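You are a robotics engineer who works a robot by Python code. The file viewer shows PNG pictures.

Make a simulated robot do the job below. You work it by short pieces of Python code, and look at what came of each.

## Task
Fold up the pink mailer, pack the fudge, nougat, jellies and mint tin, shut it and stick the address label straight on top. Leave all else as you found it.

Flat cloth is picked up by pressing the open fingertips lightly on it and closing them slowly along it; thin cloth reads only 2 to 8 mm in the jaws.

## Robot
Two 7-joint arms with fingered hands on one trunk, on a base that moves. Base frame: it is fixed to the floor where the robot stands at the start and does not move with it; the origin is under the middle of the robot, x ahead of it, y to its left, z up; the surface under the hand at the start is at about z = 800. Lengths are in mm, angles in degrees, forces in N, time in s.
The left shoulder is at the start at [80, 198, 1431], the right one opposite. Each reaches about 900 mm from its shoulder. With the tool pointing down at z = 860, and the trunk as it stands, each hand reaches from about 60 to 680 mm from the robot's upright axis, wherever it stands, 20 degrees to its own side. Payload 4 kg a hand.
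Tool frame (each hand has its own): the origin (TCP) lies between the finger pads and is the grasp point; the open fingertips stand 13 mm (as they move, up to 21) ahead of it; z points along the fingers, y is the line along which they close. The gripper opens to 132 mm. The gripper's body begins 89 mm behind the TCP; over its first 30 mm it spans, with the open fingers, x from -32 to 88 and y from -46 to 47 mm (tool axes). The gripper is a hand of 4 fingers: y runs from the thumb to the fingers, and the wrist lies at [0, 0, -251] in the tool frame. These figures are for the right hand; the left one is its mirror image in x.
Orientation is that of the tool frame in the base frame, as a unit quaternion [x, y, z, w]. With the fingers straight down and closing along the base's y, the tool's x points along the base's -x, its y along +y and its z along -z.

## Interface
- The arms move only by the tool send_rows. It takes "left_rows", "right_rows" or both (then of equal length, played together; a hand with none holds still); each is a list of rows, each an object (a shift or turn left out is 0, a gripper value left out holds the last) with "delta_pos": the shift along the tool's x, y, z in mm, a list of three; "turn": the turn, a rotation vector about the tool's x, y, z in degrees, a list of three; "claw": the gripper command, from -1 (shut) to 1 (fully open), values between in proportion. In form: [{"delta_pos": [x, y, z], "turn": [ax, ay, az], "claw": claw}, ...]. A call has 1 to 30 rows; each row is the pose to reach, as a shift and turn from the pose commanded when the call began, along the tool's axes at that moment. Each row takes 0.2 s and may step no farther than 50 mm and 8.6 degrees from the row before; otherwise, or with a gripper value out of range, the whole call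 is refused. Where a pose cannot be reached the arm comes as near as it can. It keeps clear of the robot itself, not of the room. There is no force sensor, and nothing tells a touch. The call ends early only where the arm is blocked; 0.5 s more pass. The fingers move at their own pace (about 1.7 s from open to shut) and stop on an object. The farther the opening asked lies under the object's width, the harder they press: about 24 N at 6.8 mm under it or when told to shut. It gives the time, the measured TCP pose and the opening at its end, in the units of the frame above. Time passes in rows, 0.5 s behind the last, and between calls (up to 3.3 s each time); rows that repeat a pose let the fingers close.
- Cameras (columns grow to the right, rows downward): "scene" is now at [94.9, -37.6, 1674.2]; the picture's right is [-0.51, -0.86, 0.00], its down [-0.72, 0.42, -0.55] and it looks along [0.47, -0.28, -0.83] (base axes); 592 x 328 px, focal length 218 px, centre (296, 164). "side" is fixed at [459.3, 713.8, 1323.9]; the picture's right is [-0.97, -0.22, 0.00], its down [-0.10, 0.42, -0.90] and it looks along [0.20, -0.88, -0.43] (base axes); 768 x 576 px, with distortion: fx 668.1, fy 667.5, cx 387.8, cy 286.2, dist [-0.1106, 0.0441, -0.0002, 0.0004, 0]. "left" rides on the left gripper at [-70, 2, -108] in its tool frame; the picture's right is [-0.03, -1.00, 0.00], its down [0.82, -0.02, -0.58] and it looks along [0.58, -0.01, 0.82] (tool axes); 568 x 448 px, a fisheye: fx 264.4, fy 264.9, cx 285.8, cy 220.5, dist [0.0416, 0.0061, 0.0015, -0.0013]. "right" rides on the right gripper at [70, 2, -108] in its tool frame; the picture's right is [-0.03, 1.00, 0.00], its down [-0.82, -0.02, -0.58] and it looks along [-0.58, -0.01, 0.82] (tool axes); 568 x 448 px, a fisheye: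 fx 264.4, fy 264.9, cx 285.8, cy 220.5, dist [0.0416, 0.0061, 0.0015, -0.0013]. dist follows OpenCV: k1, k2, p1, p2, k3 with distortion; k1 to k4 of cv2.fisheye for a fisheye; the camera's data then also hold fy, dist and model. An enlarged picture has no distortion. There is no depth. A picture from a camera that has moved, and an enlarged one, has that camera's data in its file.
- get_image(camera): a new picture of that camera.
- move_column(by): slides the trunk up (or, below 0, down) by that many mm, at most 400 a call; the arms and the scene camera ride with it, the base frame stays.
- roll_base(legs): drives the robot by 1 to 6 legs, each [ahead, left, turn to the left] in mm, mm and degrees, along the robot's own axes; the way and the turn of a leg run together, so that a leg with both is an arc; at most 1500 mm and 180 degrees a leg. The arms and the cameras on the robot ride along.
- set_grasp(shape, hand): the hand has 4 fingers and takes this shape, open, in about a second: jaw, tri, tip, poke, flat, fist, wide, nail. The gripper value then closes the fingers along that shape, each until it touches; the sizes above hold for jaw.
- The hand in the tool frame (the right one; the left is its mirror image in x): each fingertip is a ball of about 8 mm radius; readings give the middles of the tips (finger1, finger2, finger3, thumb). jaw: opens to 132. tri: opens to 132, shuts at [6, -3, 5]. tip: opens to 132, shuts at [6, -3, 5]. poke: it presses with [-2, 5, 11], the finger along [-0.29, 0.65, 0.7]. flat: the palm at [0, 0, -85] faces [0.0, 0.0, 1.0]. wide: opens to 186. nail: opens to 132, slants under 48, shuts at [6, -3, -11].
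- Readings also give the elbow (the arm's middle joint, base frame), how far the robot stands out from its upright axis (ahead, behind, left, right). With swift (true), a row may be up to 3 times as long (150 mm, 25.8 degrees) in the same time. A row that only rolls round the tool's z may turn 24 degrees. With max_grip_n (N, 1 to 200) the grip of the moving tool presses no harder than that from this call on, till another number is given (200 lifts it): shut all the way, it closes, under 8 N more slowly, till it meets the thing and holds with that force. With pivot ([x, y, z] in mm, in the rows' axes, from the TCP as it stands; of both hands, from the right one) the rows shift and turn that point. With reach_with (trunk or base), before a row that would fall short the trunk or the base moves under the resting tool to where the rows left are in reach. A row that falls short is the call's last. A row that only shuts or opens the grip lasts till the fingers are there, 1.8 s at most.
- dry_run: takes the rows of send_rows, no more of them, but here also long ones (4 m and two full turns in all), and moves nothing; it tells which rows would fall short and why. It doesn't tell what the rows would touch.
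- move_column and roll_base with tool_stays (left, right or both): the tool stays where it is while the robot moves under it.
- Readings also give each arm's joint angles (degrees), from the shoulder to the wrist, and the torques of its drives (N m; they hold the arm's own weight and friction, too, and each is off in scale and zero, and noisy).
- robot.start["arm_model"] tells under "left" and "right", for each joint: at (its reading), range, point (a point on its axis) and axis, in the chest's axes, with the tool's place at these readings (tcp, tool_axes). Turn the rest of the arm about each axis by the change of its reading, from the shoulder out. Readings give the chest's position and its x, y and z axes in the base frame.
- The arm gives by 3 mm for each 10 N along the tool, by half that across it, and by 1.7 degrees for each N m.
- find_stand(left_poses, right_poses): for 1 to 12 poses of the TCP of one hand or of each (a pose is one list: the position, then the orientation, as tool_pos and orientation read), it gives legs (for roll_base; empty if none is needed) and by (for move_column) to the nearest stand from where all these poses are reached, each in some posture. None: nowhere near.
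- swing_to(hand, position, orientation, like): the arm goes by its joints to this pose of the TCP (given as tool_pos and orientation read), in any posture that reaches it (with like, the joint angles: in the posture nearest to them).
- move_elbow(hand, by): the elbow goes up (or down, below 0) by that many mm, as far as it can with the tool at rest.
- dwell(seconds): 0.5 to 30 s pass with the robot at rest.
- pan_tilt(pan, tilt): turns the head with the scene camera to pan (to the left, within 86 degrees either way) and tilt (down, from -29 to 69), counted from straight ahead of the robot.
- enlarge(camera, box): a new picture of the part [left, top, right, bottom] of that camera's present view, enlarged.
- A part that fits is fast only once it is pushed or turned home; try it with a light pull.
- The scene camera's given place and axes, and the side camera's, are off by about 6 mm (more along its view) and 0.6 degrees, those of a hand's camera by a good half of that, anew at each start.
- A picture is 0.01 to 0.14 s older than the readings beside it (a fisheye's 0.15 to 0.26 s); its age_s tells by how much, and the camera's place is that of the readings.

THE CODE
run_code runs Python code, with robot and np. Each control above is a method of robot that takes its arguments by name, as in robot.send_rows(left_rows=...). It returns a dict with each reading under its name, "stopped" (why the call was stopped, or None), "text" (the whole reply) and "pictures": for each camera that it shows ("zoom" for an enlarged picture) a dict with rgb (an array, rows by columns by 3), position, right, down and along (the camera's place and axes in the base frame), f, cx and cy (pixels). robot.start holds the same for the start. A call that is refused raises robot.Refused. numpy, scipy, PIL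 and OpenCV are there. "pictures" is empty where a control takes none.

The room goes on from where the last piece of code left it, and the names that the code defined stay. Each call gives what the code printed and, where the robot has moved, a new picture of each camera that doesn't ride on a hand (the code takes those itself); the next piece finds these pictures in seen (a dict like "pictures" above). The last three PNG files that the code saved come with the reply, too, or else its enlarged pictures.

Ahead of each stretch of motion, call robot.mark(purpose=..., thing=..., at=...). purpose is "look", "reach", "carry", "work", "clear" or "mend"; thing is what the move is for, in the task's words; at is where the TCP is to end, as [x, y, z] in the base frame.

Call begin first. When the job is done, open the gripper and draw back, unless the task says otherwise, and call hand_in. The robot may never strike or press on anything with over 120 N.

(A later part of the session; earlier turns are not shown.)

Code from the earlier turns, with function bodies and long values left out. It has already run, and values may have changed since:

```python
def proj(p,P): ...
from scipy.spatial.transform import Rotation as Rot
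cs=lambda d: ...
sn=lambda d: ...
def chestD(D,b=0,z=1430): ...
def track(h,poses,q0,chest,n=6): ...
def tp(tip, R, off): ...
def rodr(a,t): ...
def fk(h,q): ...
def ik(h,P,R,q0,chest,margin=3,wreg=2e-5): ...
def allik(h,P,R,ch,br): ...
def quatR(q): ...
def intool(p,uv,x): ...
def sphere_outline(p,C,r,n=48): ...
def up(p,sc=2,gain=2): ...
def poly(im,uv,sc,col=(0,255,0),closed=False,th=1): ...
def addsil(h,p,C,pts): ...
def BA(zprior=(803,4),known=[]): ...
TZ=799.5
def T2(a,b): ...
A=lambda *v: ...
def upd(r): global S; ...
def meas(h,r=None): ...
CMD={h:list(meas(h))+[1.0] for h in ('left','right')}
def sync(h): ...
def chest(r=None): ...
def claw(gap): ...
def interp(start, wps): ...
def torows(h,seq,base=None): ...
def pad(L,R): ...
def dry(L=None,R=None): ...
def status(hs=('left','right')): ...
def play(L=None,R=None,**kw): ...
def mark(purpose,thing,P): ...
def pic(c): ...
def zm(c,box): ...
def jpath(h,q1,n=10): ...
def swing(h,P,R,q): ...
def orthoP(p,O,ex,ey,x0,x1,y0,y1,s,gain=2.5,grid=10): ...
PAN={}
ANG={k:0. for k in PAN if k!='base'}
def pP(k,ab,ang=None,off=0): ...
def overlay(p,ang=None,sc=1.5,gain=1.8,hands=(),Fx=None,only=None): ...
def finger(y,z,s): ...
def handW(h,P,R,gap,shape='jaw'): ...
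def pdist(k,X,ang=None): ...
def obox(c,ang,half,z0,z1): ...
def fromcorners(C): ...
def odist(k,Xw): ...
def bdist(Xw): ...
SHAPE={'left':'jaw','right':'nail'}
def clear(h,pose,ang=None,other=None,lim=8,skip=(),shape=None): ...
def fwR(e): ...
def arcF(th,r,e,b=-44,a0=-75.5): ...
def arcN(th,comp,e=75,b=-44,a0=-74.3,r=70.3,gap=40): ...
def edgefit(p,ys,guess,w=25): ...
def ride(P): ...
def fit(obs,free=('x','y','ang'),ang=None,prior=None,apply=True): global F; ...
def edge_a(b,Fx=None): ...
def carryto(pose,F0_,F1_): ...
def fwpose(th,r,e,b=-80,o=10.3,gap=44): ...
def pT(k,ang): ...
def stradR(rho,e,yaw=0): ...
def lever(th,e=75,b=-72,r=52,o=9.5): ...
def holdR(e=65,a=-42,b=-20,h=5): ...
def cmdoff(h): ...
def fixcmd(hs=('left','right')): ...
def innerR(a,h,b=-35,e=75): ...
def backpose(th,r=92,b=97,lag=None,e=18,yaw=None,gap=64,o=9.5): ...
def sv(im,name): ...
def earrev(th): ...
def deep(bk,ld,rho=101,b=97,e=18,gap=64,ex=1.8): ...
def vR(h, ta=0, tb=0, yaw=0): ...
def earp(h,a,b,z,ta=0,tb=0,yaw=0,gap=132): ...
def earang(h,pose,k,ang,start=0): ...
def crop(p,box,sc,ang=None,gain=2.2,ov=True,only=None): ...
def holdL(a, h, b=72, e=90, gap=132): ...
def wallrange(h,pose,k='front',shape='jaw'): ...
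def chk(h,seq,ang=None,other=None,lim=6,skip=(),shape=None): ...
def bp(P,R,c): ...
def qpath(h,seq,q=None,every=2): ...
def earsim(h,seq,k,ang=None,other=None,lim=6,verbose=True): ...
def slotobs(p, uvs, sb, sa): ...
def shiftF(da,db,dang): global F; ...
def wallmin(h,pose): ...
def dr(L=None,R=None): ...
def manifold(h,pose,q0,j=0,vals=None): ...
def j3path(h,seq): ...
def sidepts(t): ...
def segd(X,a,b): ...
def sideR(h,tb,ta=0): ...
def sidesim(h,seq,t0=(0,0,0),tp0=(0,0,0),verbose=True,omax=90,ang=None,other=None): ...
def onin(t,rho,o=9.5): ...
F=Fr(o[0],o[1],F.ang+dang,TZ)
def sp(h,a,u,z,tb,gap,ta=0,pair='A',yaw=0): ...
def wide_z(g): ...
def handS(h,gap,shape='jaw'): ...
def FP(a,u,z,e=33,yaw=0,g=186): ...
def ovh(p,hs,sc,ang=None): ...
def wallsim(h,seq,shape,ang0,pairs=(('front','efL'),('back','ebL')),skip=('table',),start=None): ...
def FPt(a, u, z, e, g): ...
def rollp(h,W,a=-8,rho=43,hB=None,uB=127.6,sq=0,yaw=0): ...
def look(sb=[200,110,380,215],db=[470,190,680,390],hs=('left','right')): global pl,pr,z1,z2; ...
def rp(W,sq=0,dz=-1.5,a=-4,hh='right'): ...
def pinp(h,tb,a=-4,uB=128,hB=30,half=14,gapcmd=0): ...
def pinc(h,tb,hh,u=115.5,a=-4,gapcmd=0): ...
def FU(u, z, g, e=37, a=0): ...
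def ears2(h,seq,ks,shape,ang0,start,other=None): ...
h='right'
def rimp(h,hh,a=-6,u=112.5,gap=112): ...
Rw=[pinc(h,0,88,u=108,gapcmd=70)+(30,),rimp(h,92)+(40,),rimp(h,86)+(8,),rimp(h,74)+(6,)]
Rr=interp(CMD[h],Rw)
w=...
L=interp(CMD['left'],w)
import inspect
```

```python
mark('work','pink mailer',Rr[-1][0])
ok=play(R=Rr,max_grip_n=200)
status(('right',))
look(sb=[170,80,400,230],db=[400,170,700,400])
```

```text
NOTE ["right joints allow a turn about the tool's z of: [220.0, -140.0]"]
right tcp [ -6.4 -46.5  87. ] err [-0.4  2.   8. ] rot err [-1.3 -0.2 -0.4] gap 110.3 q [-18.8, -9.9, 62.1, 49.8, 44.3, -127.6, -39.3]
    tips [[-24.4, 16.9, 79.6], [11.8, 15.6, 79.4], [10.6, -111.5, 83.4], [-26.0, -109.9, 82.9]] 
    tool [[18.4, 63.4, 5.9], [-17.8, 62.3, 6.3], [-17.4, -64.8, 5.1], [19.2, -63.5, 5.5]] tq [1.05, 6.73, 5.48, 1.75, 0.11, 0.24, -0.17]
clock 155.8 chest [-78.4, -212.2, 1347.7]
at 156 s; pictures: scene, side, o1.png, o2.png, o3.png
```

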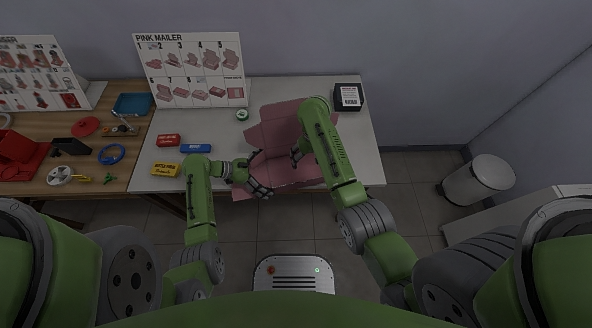

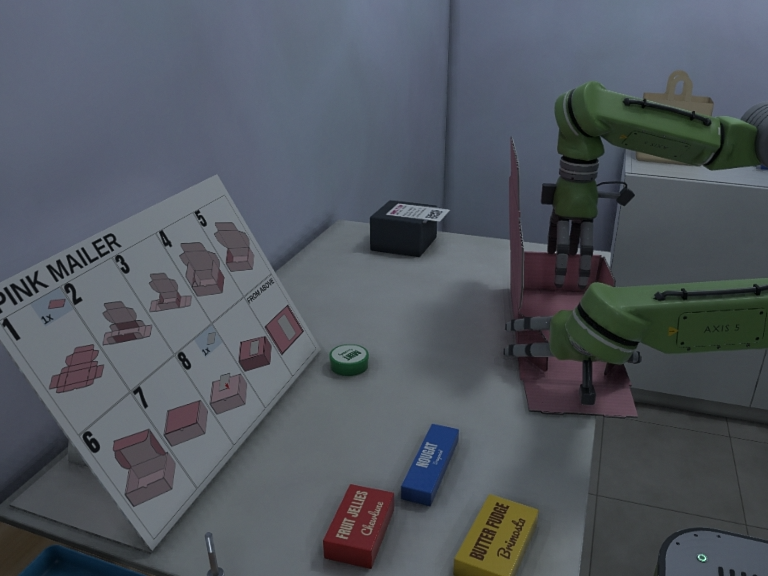

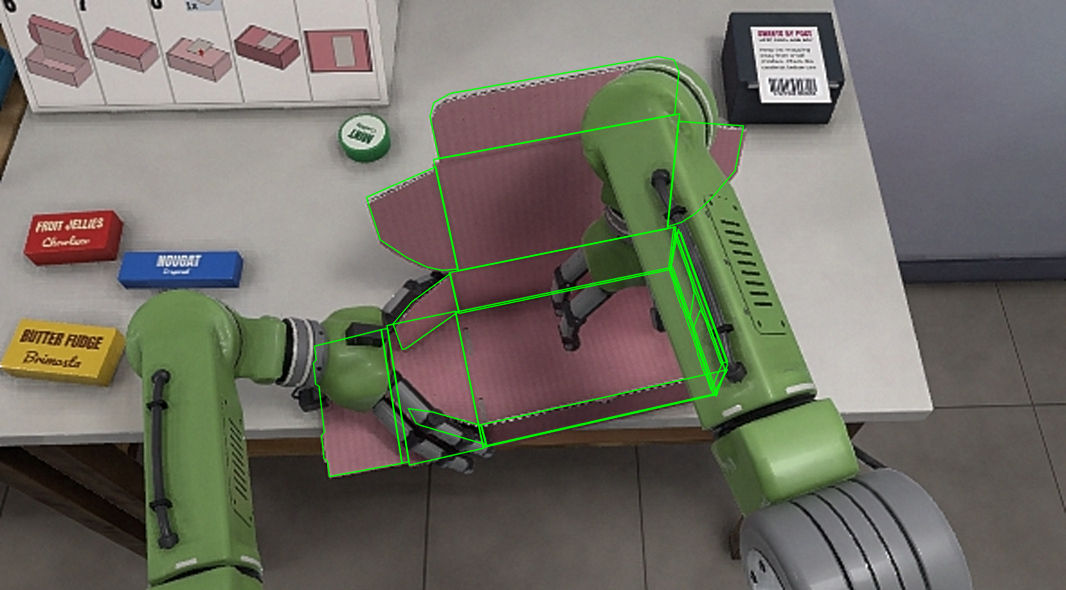

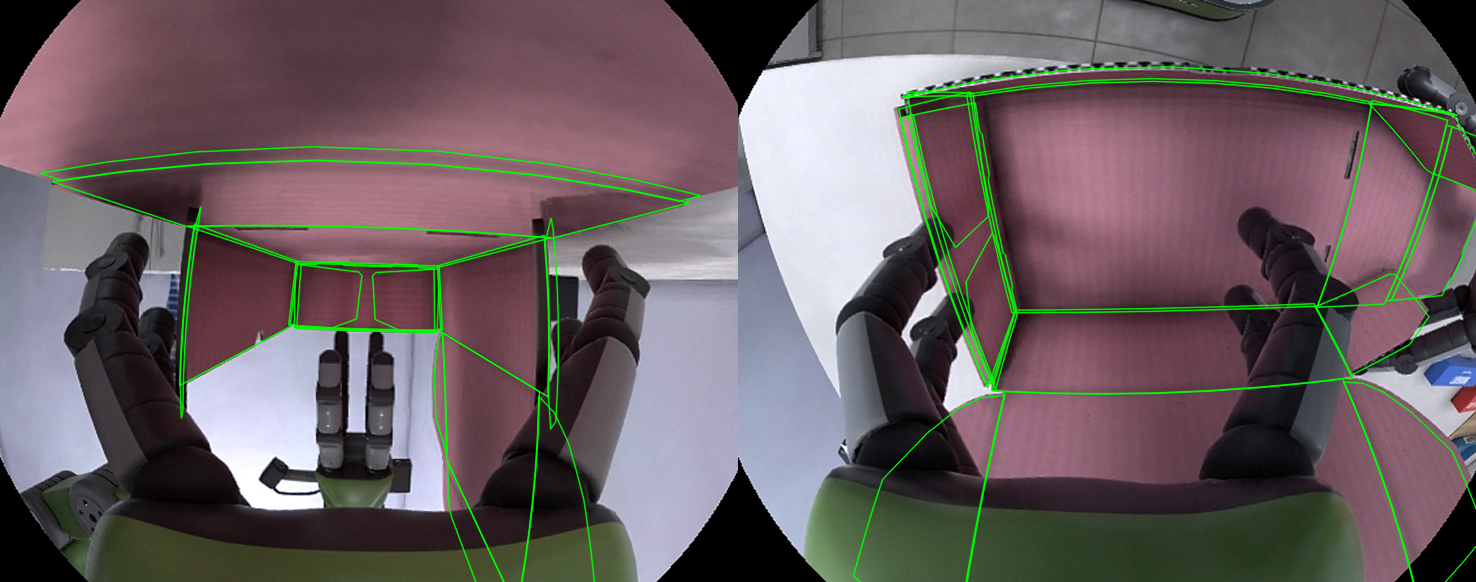

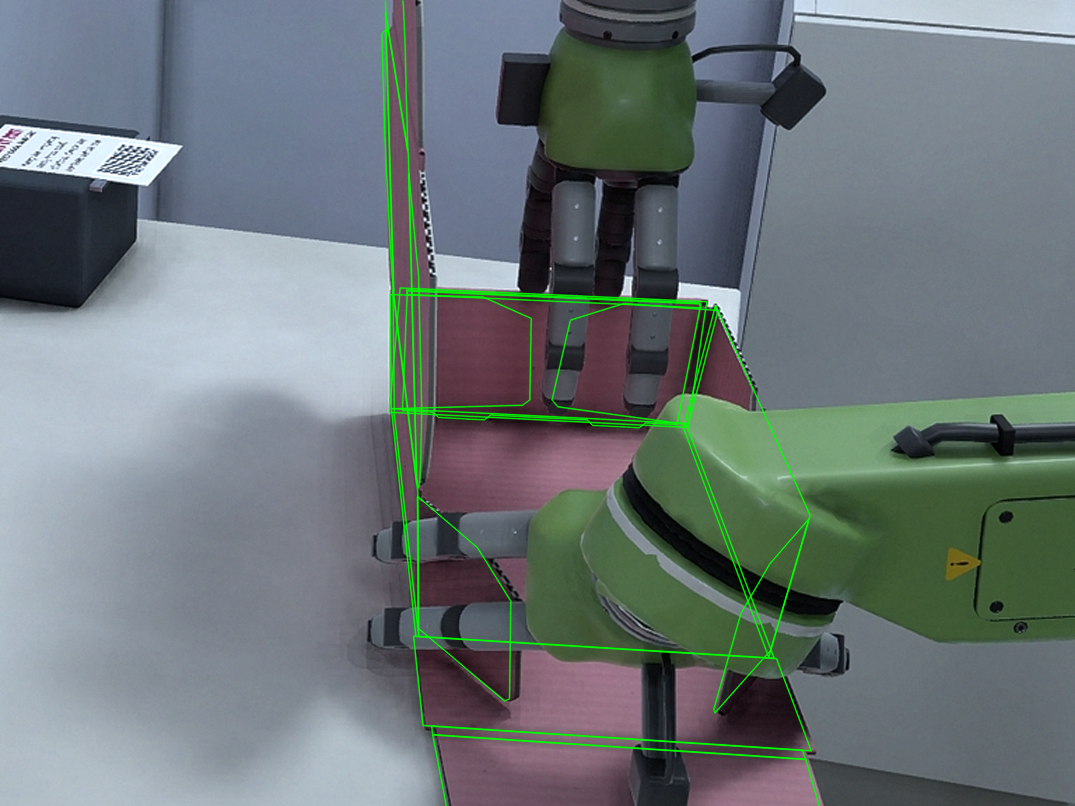

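```python
mark('work','pink mailer',L[-1][0])
ok=play(L=L)
status()
ANG.update(efL=165,ebL=165)
look(sb=[170,80,400,230],db=[400,170,700,400])
```

```text
NOTE ["left joints allow a turn about the tool's z of: [20.0, -340.0]"]
left tcp [ 0.6 76.9 37.5] err [0.6 0.1 2.9] rot err [-0.3  0.3 -0.3] gap 103.1 q [9.6, -15.3, 33.9, 68.7, 85.4, -102.9, -147.5]
    tips [[-52.3, 82.7, 19.5], [-56.9, 61.1, 48.6], [58.4, 61.4, 47.9], [56.5, 82.2, 19.8]] 
    tool [[-18.0, 52.9, 6.5], [18.2, 57.5, 6.4], [17.7, -57.8, 5.8], [-17.3, -55.9, 6.0]] tq [-0.81, 7.3, 13.28, 5.38, 0.77, 0.47, -0.06]
right tcp [ -4.9 -47.   85.8] err [1.1 1.5 6.8] rot err [-1.6 -0.5 -0.3] gap 112.5 q [-19.0, -9.8, 62.1, 49.9, 43.8, -127.6, -39.2]
    tips [[-22.9, 16.3, 77.9], [13.3, 15.0, 77.9], [12.3, -112.0, 82.7], [-24.2, -110.9, 82.2]] 
    tool [[18.4, 63.4, 5.9], [-17.8, 62.3, 6.3], [-17.4, -64.8, 5.1], [19.1, -63.8, 5.3]] tq [0.28, 6.05, 4.95, 1.22, 1.17, 0.39, -0.05]
clock 161.3 chest [-78.8, -212.2, 1346.9]
at 162 s; pictures: scene, side, o1.png, o2.png, o3.png
```

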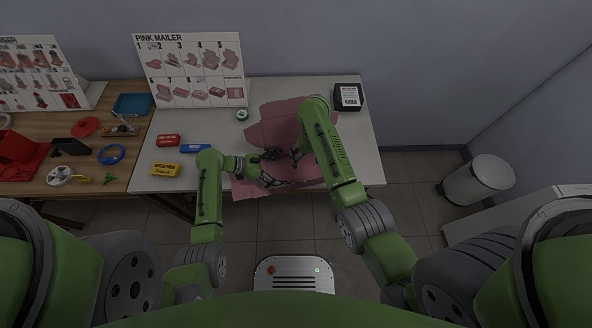

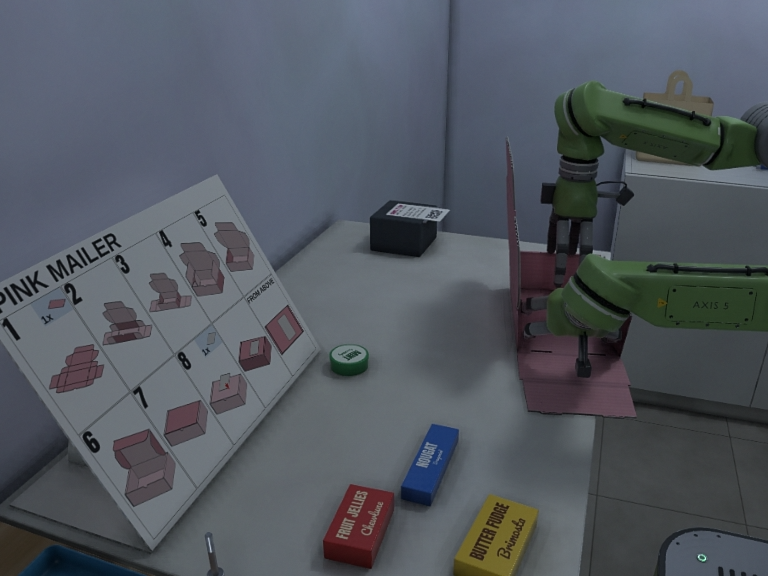

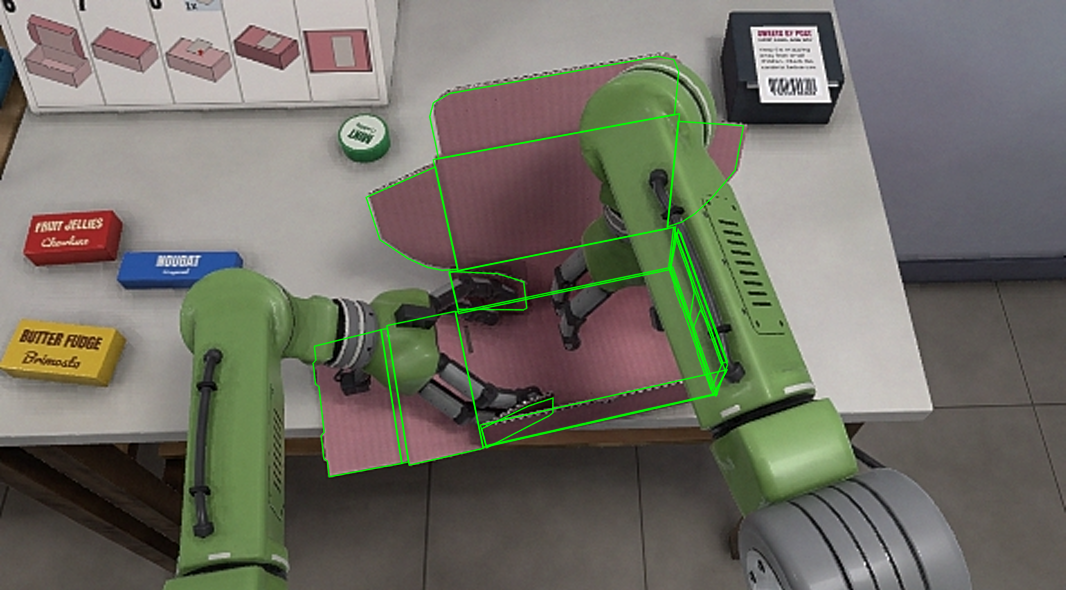

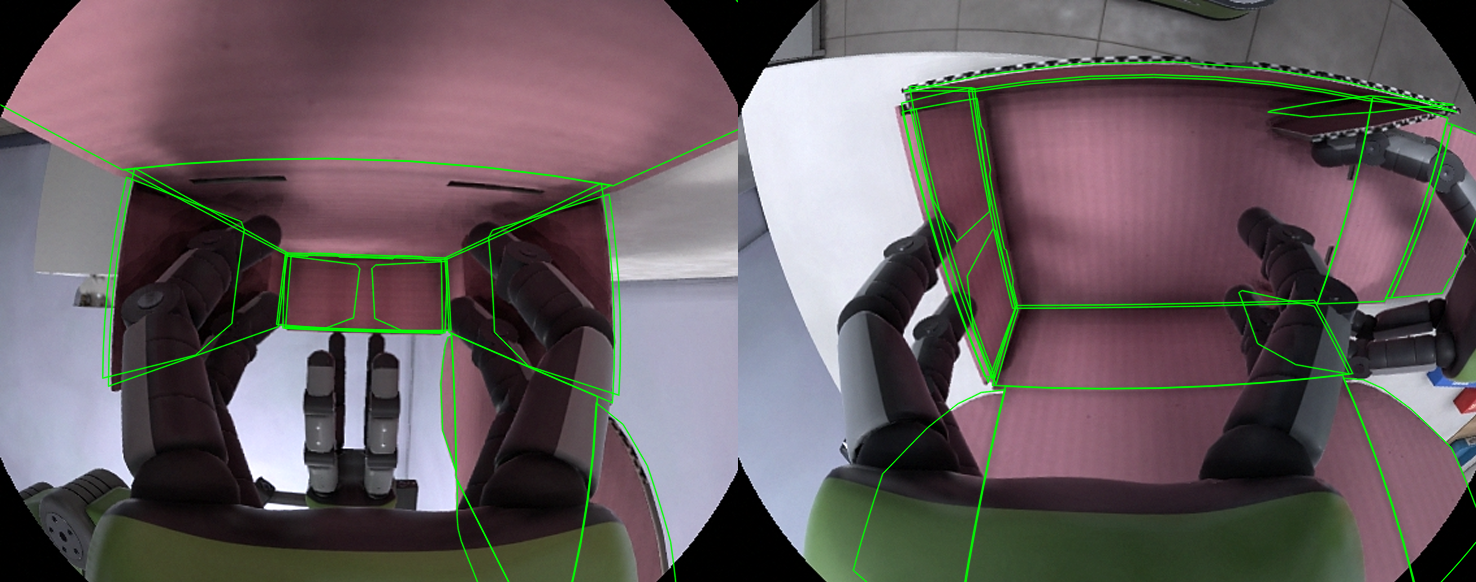

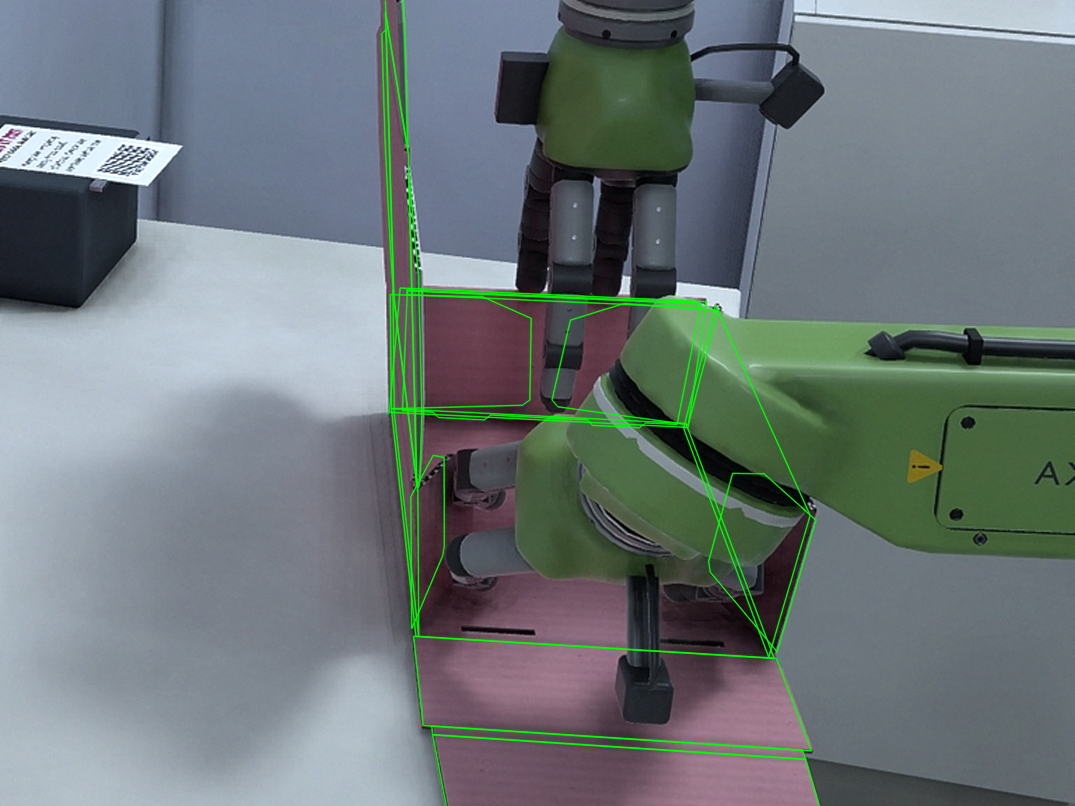

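```python
Lb=interp(CMD['left'],[FU(68,47,88)+(20,1),FU(79,48,60)+(20,1),FU(100,50,36)+(14,2),FU(125,54,30)+(14,2),FU(165,70,30)+(25,2)])
ANG2=dict(ANG,efL=76,ebL=76,lid=-3)
RH=sp('right',4,-28,5,0,112)
print('RH',clear('right',RH,ANG2,lim=8,skip=('base','table')))
RH=sp('right',4,-18,5,0,96)
print('RH',clear('right',RH,ANG2,lim=8,skip=('base','table')))
RH=sp('right',4,-22,5,0,100)
print('RH',clear('right',RH,ANG2,lim=8,skip=('base','table')))
RH=sp('right',4,-32,5,0,112)
print('RH',clear('right',RH,ANG2,lim=8,skip=('base','table')))
keys=[(-49,289,18,24,132),(-49,270,-14,28,132),(-49,251,2,32,125),(-30,232,42,38,105),(-12,212,70,44,84),(-6,172,104,42,64),(-6,135,114,46,60),(-6,104,115,52,54)]
seq=[sp('left',*k) for k in keys]+[rollp('left',W,-6) for W in (145,158,172)]+[rp(W,a=-6,hh='left') for W in (186,200,215,230,245,260)]
SHAPE['left']='jaw'
res,_=sidesim('left',seq,ang=ANG2,other=RH)
SHAPE['left']='wide'
print([round(edge_a(u),1) for u in (290,264,250,230,190,115)])
```

```text
RH {'efR': (5.2, '-m'), 'ebR': (5.2, '-m'), 'rimR': (7.1, '-m'), 'inR': (1.7, '-m')}
RH {'efR': (4.2, '-m'), 'ebR': (4.2, '-m'), 'outR': (7.2, '-m'), 'rimR': (6.1, '-m'), 'inR': (0.7, '-m')}
RH {'efR': (5.9, '-m'), 'ebR': (5.9, '-m'), 'rimR': (7.4, '-m'), 'inR': (2.4, '-m')}
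RH {'inR': (5.7, '-m')}
0 [0. 0. 0.] world 0.0 [] {} table 17.3 B [-49. 424. -42.]
1 [0. 0. 0.] world 0.0 [] {} table 5.8 B [-49. 401. -83.]
2 [7. 4. 4.] world 16.0 [(np.str_('+m'), 'in', 77, 0.0)] {} table 2.1 B [-49. 371. -73.]
3 [20. 11. 10.] world 41.0 [(np.str_('+m'), 'in', 71, 0.0)] {} table -1.0 B [-30. 327. -32.]
4 [31. 15. 13.] world 58.0 [(np.str_('+d'), 'in', 47, 0.2), (np.str_('+m'), 'in', 70, 0.0), (np.str_('+tip'), 'in', 39, 0.0)] {} table -7.5 B [-12. 284.   1.]
5 [55. 18. 15.] world 88.0 [(np.str_('+tip'), 'in', 39, 0.0)] {} table 42.5 B [ -6. 231.  50.]
6 [73. 20. 17.] world 110.0 [(np.str_('+tip'), 'in', 38, 0.0)] {} table 51.3 B [ -6. 188.  59.]
7 [85. 24. 21.] world 130.0 [(np.str_('+tip'), 'in', 40, 0.0)] {} table 51.8 B [ -6. 147.  60.]
8 [90. 29. 26.] world 145.0 [(np.str_('+tip'), 'in', 44, -0.0), (np.str_('-tip'), 'out', 52, 0.1)] {'efL': (-7.9, '-tip'), 'ebL': (-7.1, '-d')} table 45.0 B [ -6. 128.  53.]
9 [90. 36. 31.] world 158.0 [(np.str_('+tip'), 'in', 44, 0.0), (np.str_('-tip'), 'out', 50, 0.1)] {'efL': (-7.9, '-tip'), 'ebL': (-7.4, '-d')} table 42.4 B [ -6. 128.  50.]
10 [90. 47. 35.] world 171.0 [(np.str_('+tip'), 'in', 44, 0.0), (np.str_('-tip'), 'out', 47, 0.0)] {'efL': (-8.0, '-tip'), 'ebL': (-7.8, '-d')} table 39.6 B [ -6. 128.  48.]
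11 [90. 55. 42.] world 187.0 [(np.str_('+tip'), 'in', 44, 0.0), (np.str_('-tip'), 'out', 43, -0.0)] {'efL': (-8.0, '-tip'), 'ebL': (-8.2, '-d')} table 35.4 B [ -6. 128.  43.]
12 [90. 62. 50.] world 201.0 [(np.str_('+tip'), 'in', 44, -0.0), (np.str_('-tip'), 'out', 41, 0.0)] {'efL': (-8.0, '-tip'), 'ebL': (-8.3, '-d'), 'hand': (23.4, '+tip', '+m')} table 32.9 B [ -6. 128.  41.]
13 [90. 68. 58.] world 216.0 [(np.str_('+tip'), 'in', 44, -0.0), (np.str_('-tip'), 'out', 38, 0.0)] {'efL': (-8.0, '-tip'), 'ebL': (-8.3, '-d'), 'hand': (24.3, '+d', '+m')} table 30.3 B [ -6. 128.  38.]
14 [90. 75. 66.] world 231.0 [(np.str_('+tip'), 'in', 45, 0.0), (np.str_('-tip'), 'out', 35, 0.0)] {'efL': (-8.0, '-tip'), 'ebL': (-8.3, '-d'), 'hand': (24.2, '+m', '+m')} table 27.6 B [ -6. 128.  36.]
15 [90. 81. 75.] world 245.0 [(np.str_('+tip'), 'in', 45, 0.0), (np.str_('-tip'), 'out', 33, 0.0)] {'efL': (-8.0, '-tip'), 'ebL': (-8.3, '-d'), 'hand': (23.3, '+m', '+m')} table 24.9 B [ -6. 128.  33.]
16 [90. 86. 84.] world 260.0 [(np.str_('+tip'), 'in', 45, 0.0), (np.str_('-tip'), 'out', 30, -0.0)] {'efL': (-8.0, '-tip'), 'ebL': (-8.3, '-d'), 'hand': (22.7, '+m', '+m')} table 22.3 B [ -6. 128.  30.]
[np.float64(-12.8), np.float64(-18.2), np.float64(-21.2), np.float64(-25.4), np.float64(-33.8), np.float64(-49.6)]
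at 162 s; pictures: none, as the robot has not moved
```

```python
for ub,g in [(-28,112),(-32,112),(-24,104),(-16,92),(-10,80),(-4,80),(-20,100)]:
    RH=sp('right',4,ub,5,0,g)
    X,r_,nm=handW('right',RH[0]+A(0,0,6),RH[1],g,'jaw')
    m=min((pdist('inL',X,dict(ANG2,outL=90,rimL=r1,inL=r2))-r_).min() for r1,r2 in [(36,31),(42,33),(47,35),(51,39),(55,42),(62,50),(68,58)])
    print(ub,g,'inL',round(m,1),'inR',round((pdist('inR',X,ANG2)-r_).min(),1),clear('right',RH,ANG2,lim=12,skip=('base','table','inR','efR','ebR','rimR','outR')))
keys=[(-49,289,18,24,132),(-49,270,-14,28,132),(-49,251,2,32,120),(-47,232,42,35,92),(-40,212,70,38,70),(-20,172,104,42,62),(-7,135,114,46,60),(-5,104,115,52,54)]
seq=[sp('left',*k) for k in keys]
SHAPE['left']='jaw'
RH=sp('right',4,-20,5,0,100)
dense=interp(seq[0],[p+(14,) for p in seq[1:]])
res,_=sidesim('left',dense,ang=ANG2,other=RH)
SHAPE['left']='wide'
```

```text
-28 112 inL 7.1 inR 1.7 {}
-32 112 inL 3.4 inR 5.7 {}
-24 104 inL 7.1 inR 2.3 {}
-16 92 inL 9.6 inR 0.9 {}
-10 80 inL 10.8 inR 2.1 {}
-4 80 inL 16.5 inR -3.9 {}
-20 100 inL 9.1 inR 0.4 {}
0 [0. 0. 0.] world 0.0 [] {} table 11.5 B [-49. 418. -53.]
1 [0. 0. 0.] world 0.0 [] {} table 7.9 B [-49. 412. -63.]
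2 [0. 0. 0.] world 0.0 [] {} table 6.8 B [-49. 407. -73.]
3 [0. 0. 0.] world 0.0 [] {} table 5.8 B [-49. 401. -83.]
4 [2. 1. 1.] world 3.0 [(np.str_('+d'), 'in', 77, 0.0)] {} table 4.5 B [-49. 389. -79.]
5 [5. 3. 2.] world 10.0 [(np.str_('+d'), 'in', 76, 0.0)] {} table 3.2 B [-49. 378. -75.]
6 [8. 4. 4.] world 17.0 [(np.str_('+m'), 'in', 76, 0.0)] {} table 2.1 B [-49. 366. -70.]
7 [12.  6.  6.] world 24.0 [(np.str_('+m'), 'in', 73, -0.0)] {} table 6.7 B [-49. 355. -58.]
8 [15.  8.  7.] world 30.0 [(np.str_('+m'), 'in', 71, 0.0), (np.str_('+m'), 'in', 77, 0.0)] {} table 15.2 B [-48. 343. -45.]
9 [17. 11. 10.] world 38.0 [(np.str_('+m'), 'in', 69, 0.2), (np.str_('+m'), 'in', 77, 0.0)] {} table 17.1 B [-48. 332. -33.]
10 [21. 12. 11.] world 44.0 [(np.str_('+m'), 'in', 69, 0.0), (np.str_('+m'), 'in', 76, 0.0)] {} table 14.3 B [-47. 320. -20.]
11 [23. 14. 13.] world 49.0 [(np.str_('+m'), 'in', 68, 0.0), (np.str_('+m'), 'in', 76, 0.0)] {} table 10.4 B [-45. 310. -11.]
12 [26. 14. 13.] world 54.0 [(np.str_('+m'), 'in', 68, 0.0), (np.str_('+m'), 'in', 75, 0.0)] {} table 6.6 B [-44. 300.  -2.]
13 [29. 15. 14.] world 58.0 [(np.str_('+m'), 'in', 68, -0.0)] {} table 5.2 B [-42. 290.   8.]
14 [31. 17. 16.] world 63.0 [(np.str_('+m'), 'in', 69, 0.0)] {} table 10.4 B [-40. 280.  17.]
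15 [33. 19. 17.] world 69.0 [(np.str_('+d'), 'in', 46, 0.4), (np.str_('+m'), 'in', 69, 0.0), (np.str_('+tip'), 'in', 38, 0.2)] {} table 16.0 B [-36. 270.  24.]
16 [42. 15. 13.] world 69.0 [(np.str_('+d'), 'in', 43, 0.2), (np.str_('+m'), 'in', 67, 0.0), (np.str_('+tip'), 'in', 36, 0.0)] {} table 22.9 B [-32. 260.  31.]
17 [47. 15. 13.] world 75.0 [(np.str_('+tip'), 'in', 36, 0.0)] {} table 29.8 B [-28. 250.  38.]
18 [51. 16. 14.] world 81.0 [(np.str_('+tip'), 'in', 37, 0.0)] {} table 36.8 B [-24. 240.  45.]
19 [55. 18. 15.] world 88.0 [(np.str_('+tip'), 'in', 39, 0.0)] {} table 43.8 B [-20. 230.  52.]
20 [60. 18. 15.] world 93.0 [(np.str_('+tip'), 'in', 38, 0.0)] {} table 45.7 B [-17. 219.  54.]
21 [65. 18. 16.] world 99.0 [(np.str_('+tip'), 'in', 37, 0.0)] {} table 47.5 B [-13. 209.  56.]
22 [69. 19. 16.] world 104.0 [(np.str_('+tip'), 'in', 37, 0.0)] {} table 49.4 B [-10. 198.  57.]
23 [73. 20. 17.] world 110.0 [(np.str_('+tip'), 'in', 38, 0.0)] {} table 51.3 B [ -7. 188.  59.]
24 [78. 21. 18.] world 117.0 [(np.str_('+tip'), 'in', 37, 0.0)] {} table 51.4 B [ -6. 174.  59.]
25 [82. 22. 19.] world 123.0 [(np.str_('+tip'), 'in', 38, 0.0)] {} table 51.6 B [ -6. 161.  60.]
26 [85. 24. 21.] world 130.0 [(np.str_('+tip'), 'in', 40, 0.0)] {} table 51.8 B [ -5. 147.  60.]
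at 162 s; pictures: none, as the robot has not moved
```

```python
hov=sp('left',-50,296,62,24,132)
Lb=interp(CMD['left'],[FU(68,48,88)+(20,1),FU(79,49,60)+(20,1),FU(100,51,36)+(14,2),FU(125,56,30)+(14,2),FU(160,80,30)+(25,2)])
mid=(F.w(A(-20,260,95)),Rot.from_rotvec(Rot.from_matrix(hov[1]@Lb[-1][1].T).as_rotvec()*0.4).as_matrix()@Lb[-1][1],0.2)
L2=interp(Lb[-1],[mid+(30,),(hov[0],hov[1],0.42,30)])
RH=sp('right',4,-29,5,0,112)
R2=[CMD['right']]*len(Lb)+interp(CMD['right'],[(F.w(A(-5,-44,97)),RH[1],RH[2],30,1),(F.w(A(2,-24,90)),RH[1],claw(104),30,1),(F.w(A(4,-25,45)),RH[1],claw(106),25,2),(F.w(A(4,-29,24)),RH[1],claw(112),12,2),(F.w(A(4,-29,10)),RH[1],claw(112),7,2)])
print(F.l(RH[0]))
Lall=Lb+L2
print(len(Lall),len(R2))
chk('left',L2,ANG2,other=R2[-1],lim=10)
chk('right',R2[len(Lb):],ANG2,lim=4,skip=('base','table'))
print(dr(Lall,R2))
```

```text
[  4. -35.  10.]
20 16
9 [-41. 335.  53.] {'table': (6.0, '-tip')}
10 [-46. 351.  45.] {'table': (-0.6, '-tip')}
11 [-50. 366.  36.] {'table': (-6.2, '-tip')}
every row is in reach
at 162 s; pictures: scene, side
```

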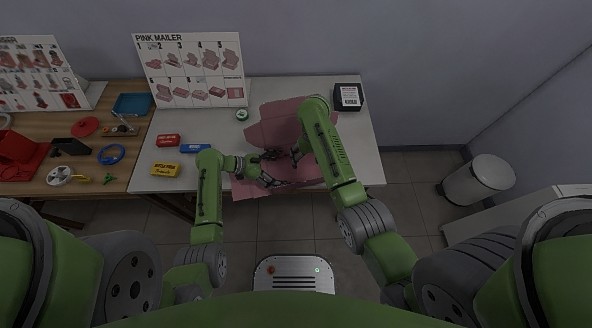

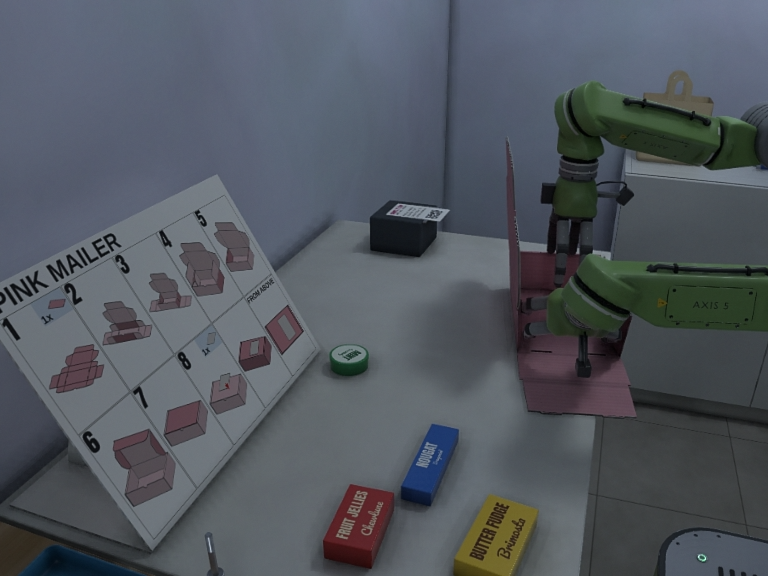

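```python
R2=[CMD['right']]*len(Lb)+interp(CMD['right'],[(F.w(A(-5,-44,97)),RH[1],RH[2],30,1),(F.w(A(2,-28,90)),RH[1],claw(104),30,1),(F.w(A(4,-30,45)),RH[1],claw(106),25,2),(F.w(A(4,-33,24)),RH[1],claw(110),12,2),(F.w(A(4,-34,10)),RH[1],claw(112),7,2)])
chk('right',R2[len(Lb):],ANG2,lim=4,skip=('base','table'))
mark('reach','pink mailer',hov[0])
ok=play(Lall,R2)
upd(robot.set_grasp(shape='jaw',hand='left'));SHAPE['left']='jaw';CMD['left'][2]=1.0
status()
ANG.update(efL=76,ebL=76,lid=-3)
look(sb=[170,80,400,230],db=[400,170,700,430])
```

```text
8 [  4. -34.  10.] {'inR': (3.7, '-m')}
NOTE ["left joints allow a turn about the tool's z of: [130.0, -130.0]", "right joints allow a turn about the tool's z of: [230.0, -130.0]"]
left tcp [-50.3 366.7  38.5] err [-0.3  1.1  2. ] rot err [0.2 0.  0.1] gap 132.0 q [42.8, -30.3, 59.7, 66.5, 72.7, -136.1, -63.6]
    tips [[-68.4, 296.1, 63.9], [-32.3, 295.9, 63.1], [-32.4, 433.2, 3.6], [-69.5, 432.2, 2.4]] 
    tool [[-18.2, 74.9, 5.3], [17.9, 74.8, 6.1], [18.0, -74.9, 5.1], [-19.1, -74.5, 6.6]] tq [0.03, 5.61, 14.9, 5.26, 0.4, 0.07, 0.0]
right tcp [  3.9 -30.7  17.6] err [-0.1  3.3  7.6] rot err [ 0.1 -0.  -0.2] gap 112.0 q [-20.0, -3.4, 50.6, 45.3, 37.0, -112.8, -46.6]
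    tips [[-13.7, 33.3, 12.2], [22.0, 32.7, 13.0], [22.1, -94.4, 12.9], [-14.2, -94.4, 11.7]] 
    tool [[17.8, 63.9, 5.5], [-17.9, 63.4, 4.7], [-18.4, -63.7, 4.6], [17.9, -63.8, 5.8]] tq [0.72, 9.76, 5.65, 2.03, -0.34, 0.32, 0.1]
clock 167.3 chest [-78.9, -213.0, 1346.2]
at 167 s; pictures: scene, side, o1.png, o2.png, o3.png
```

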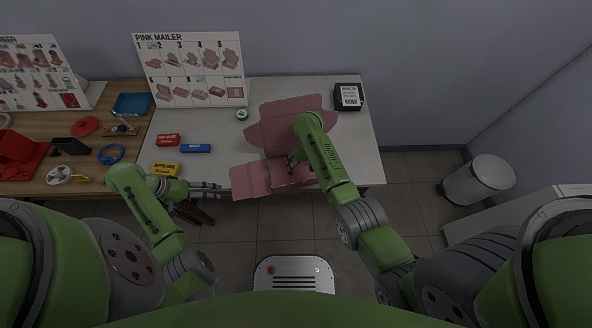

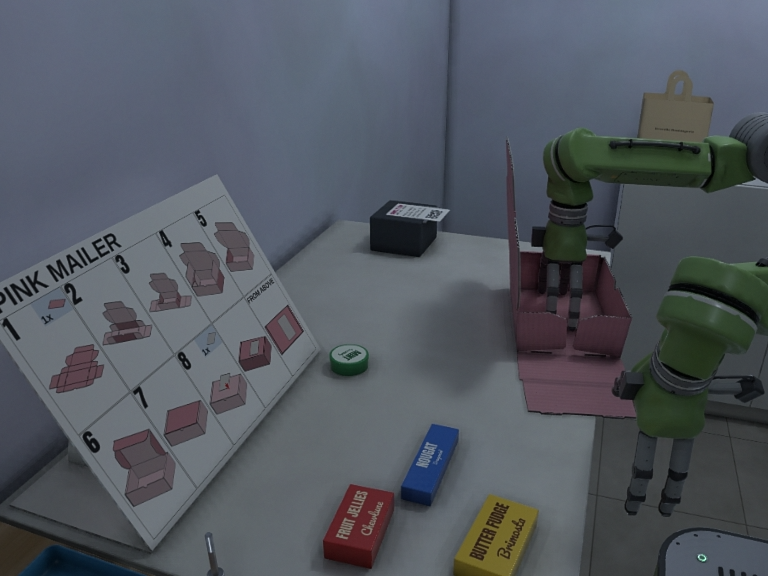

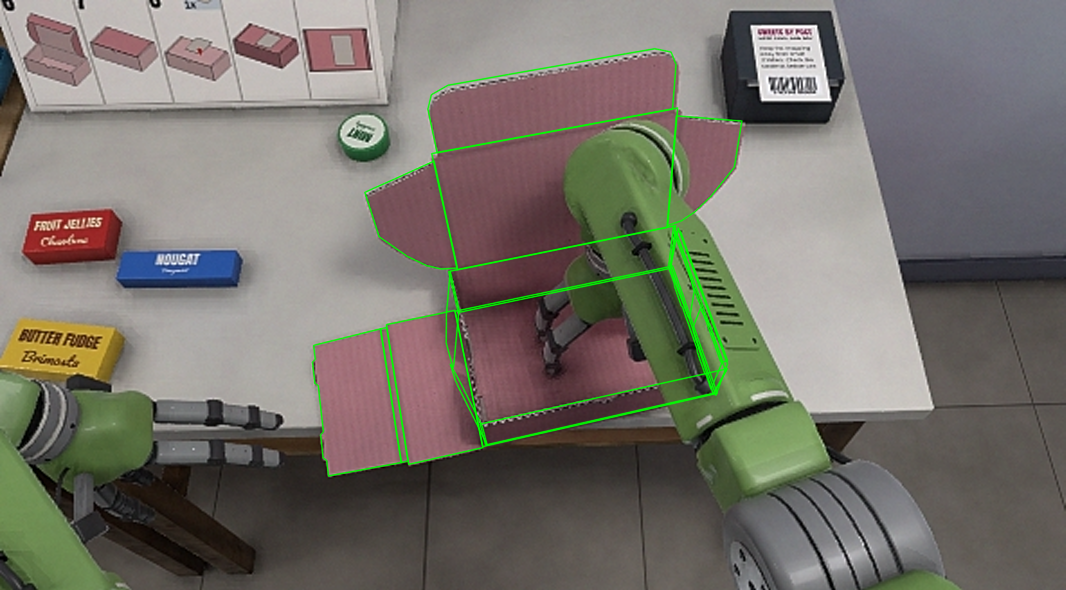

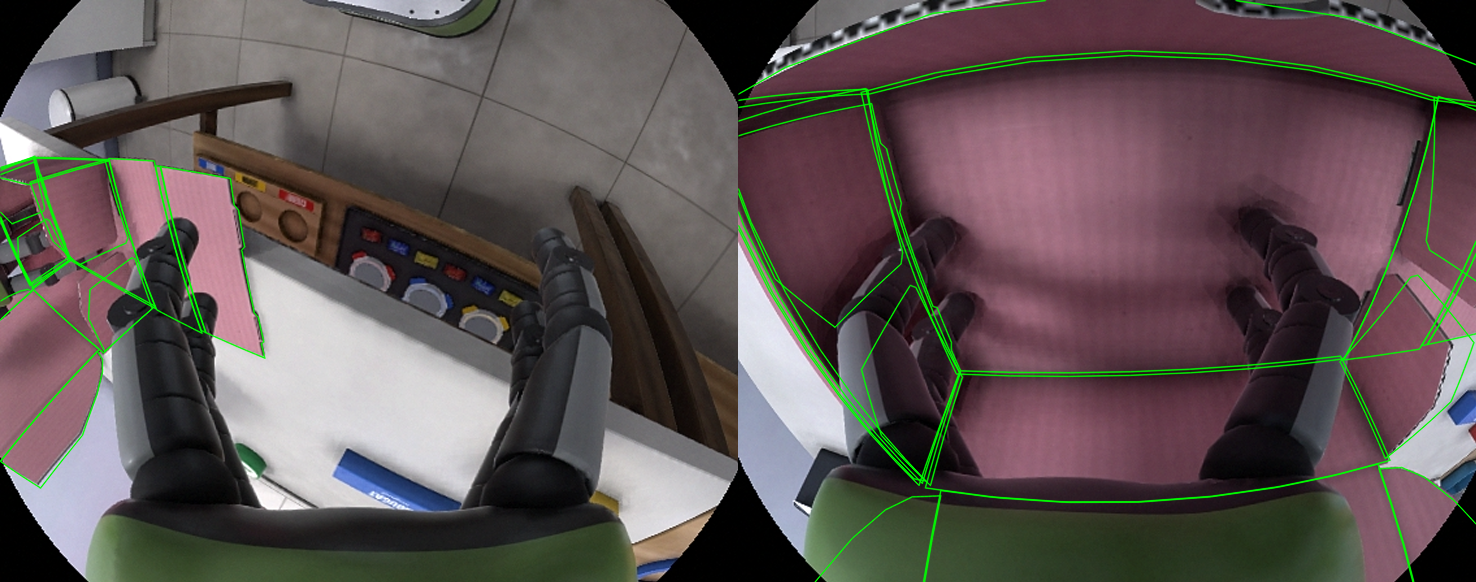

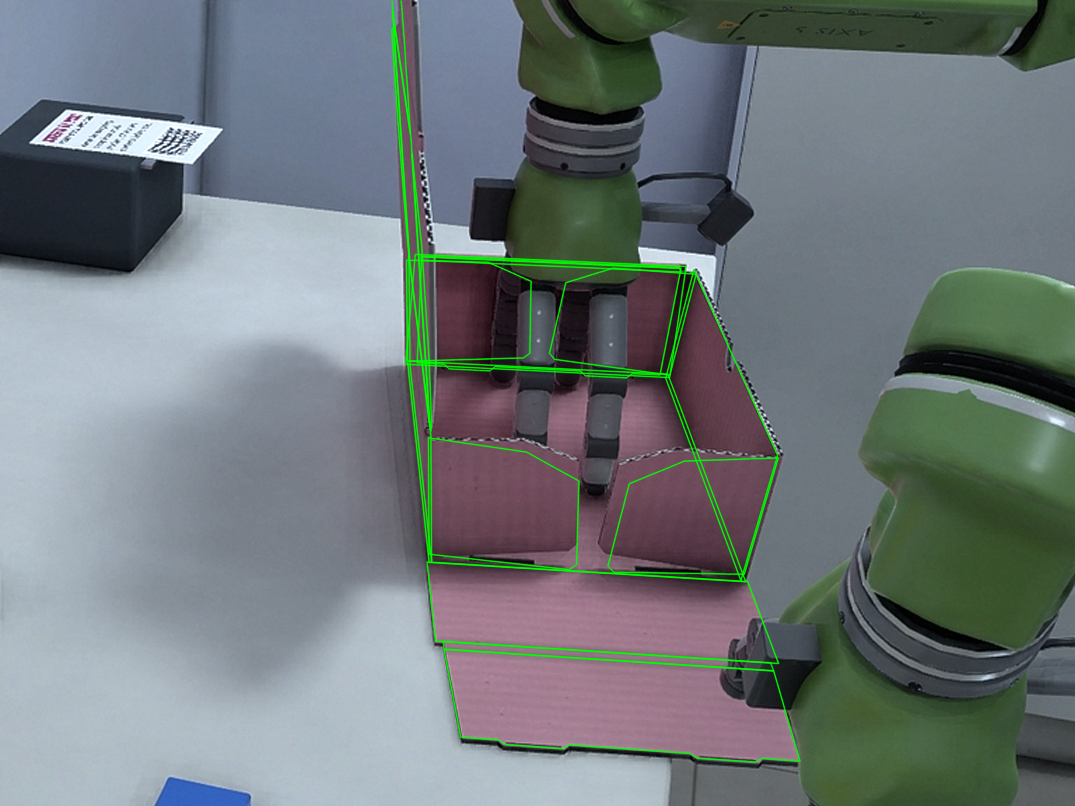

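```python
ANG.update(efL=98,ebL=98,lid=-2)
za=zm('side',[505,295,645,375]);sv(overlay(za,sc=1.6,only=['efL','ebL','front','back','base']),'o1.png')
zb=zm('scene',[225,135,305,205]);sv(overlay(zb,sc=1.4,only=['efL','ebL','inL','outL']),'o2.png')
zc=zm('left',[0,90,240,300]);im=overlay(zc,sc=1.4,only=['efL','ebL','inL','outL'])
E=np.array([[358.5+0.1009*y,y,TZ] for y in np.linspace(-200,150,20)]);poly(im,proj(zc,E),1.4,(255,255,0));sv(im,'o3.png')
```

```text
at 167 s; pictures: o1.png, o2.png, o3.png
```

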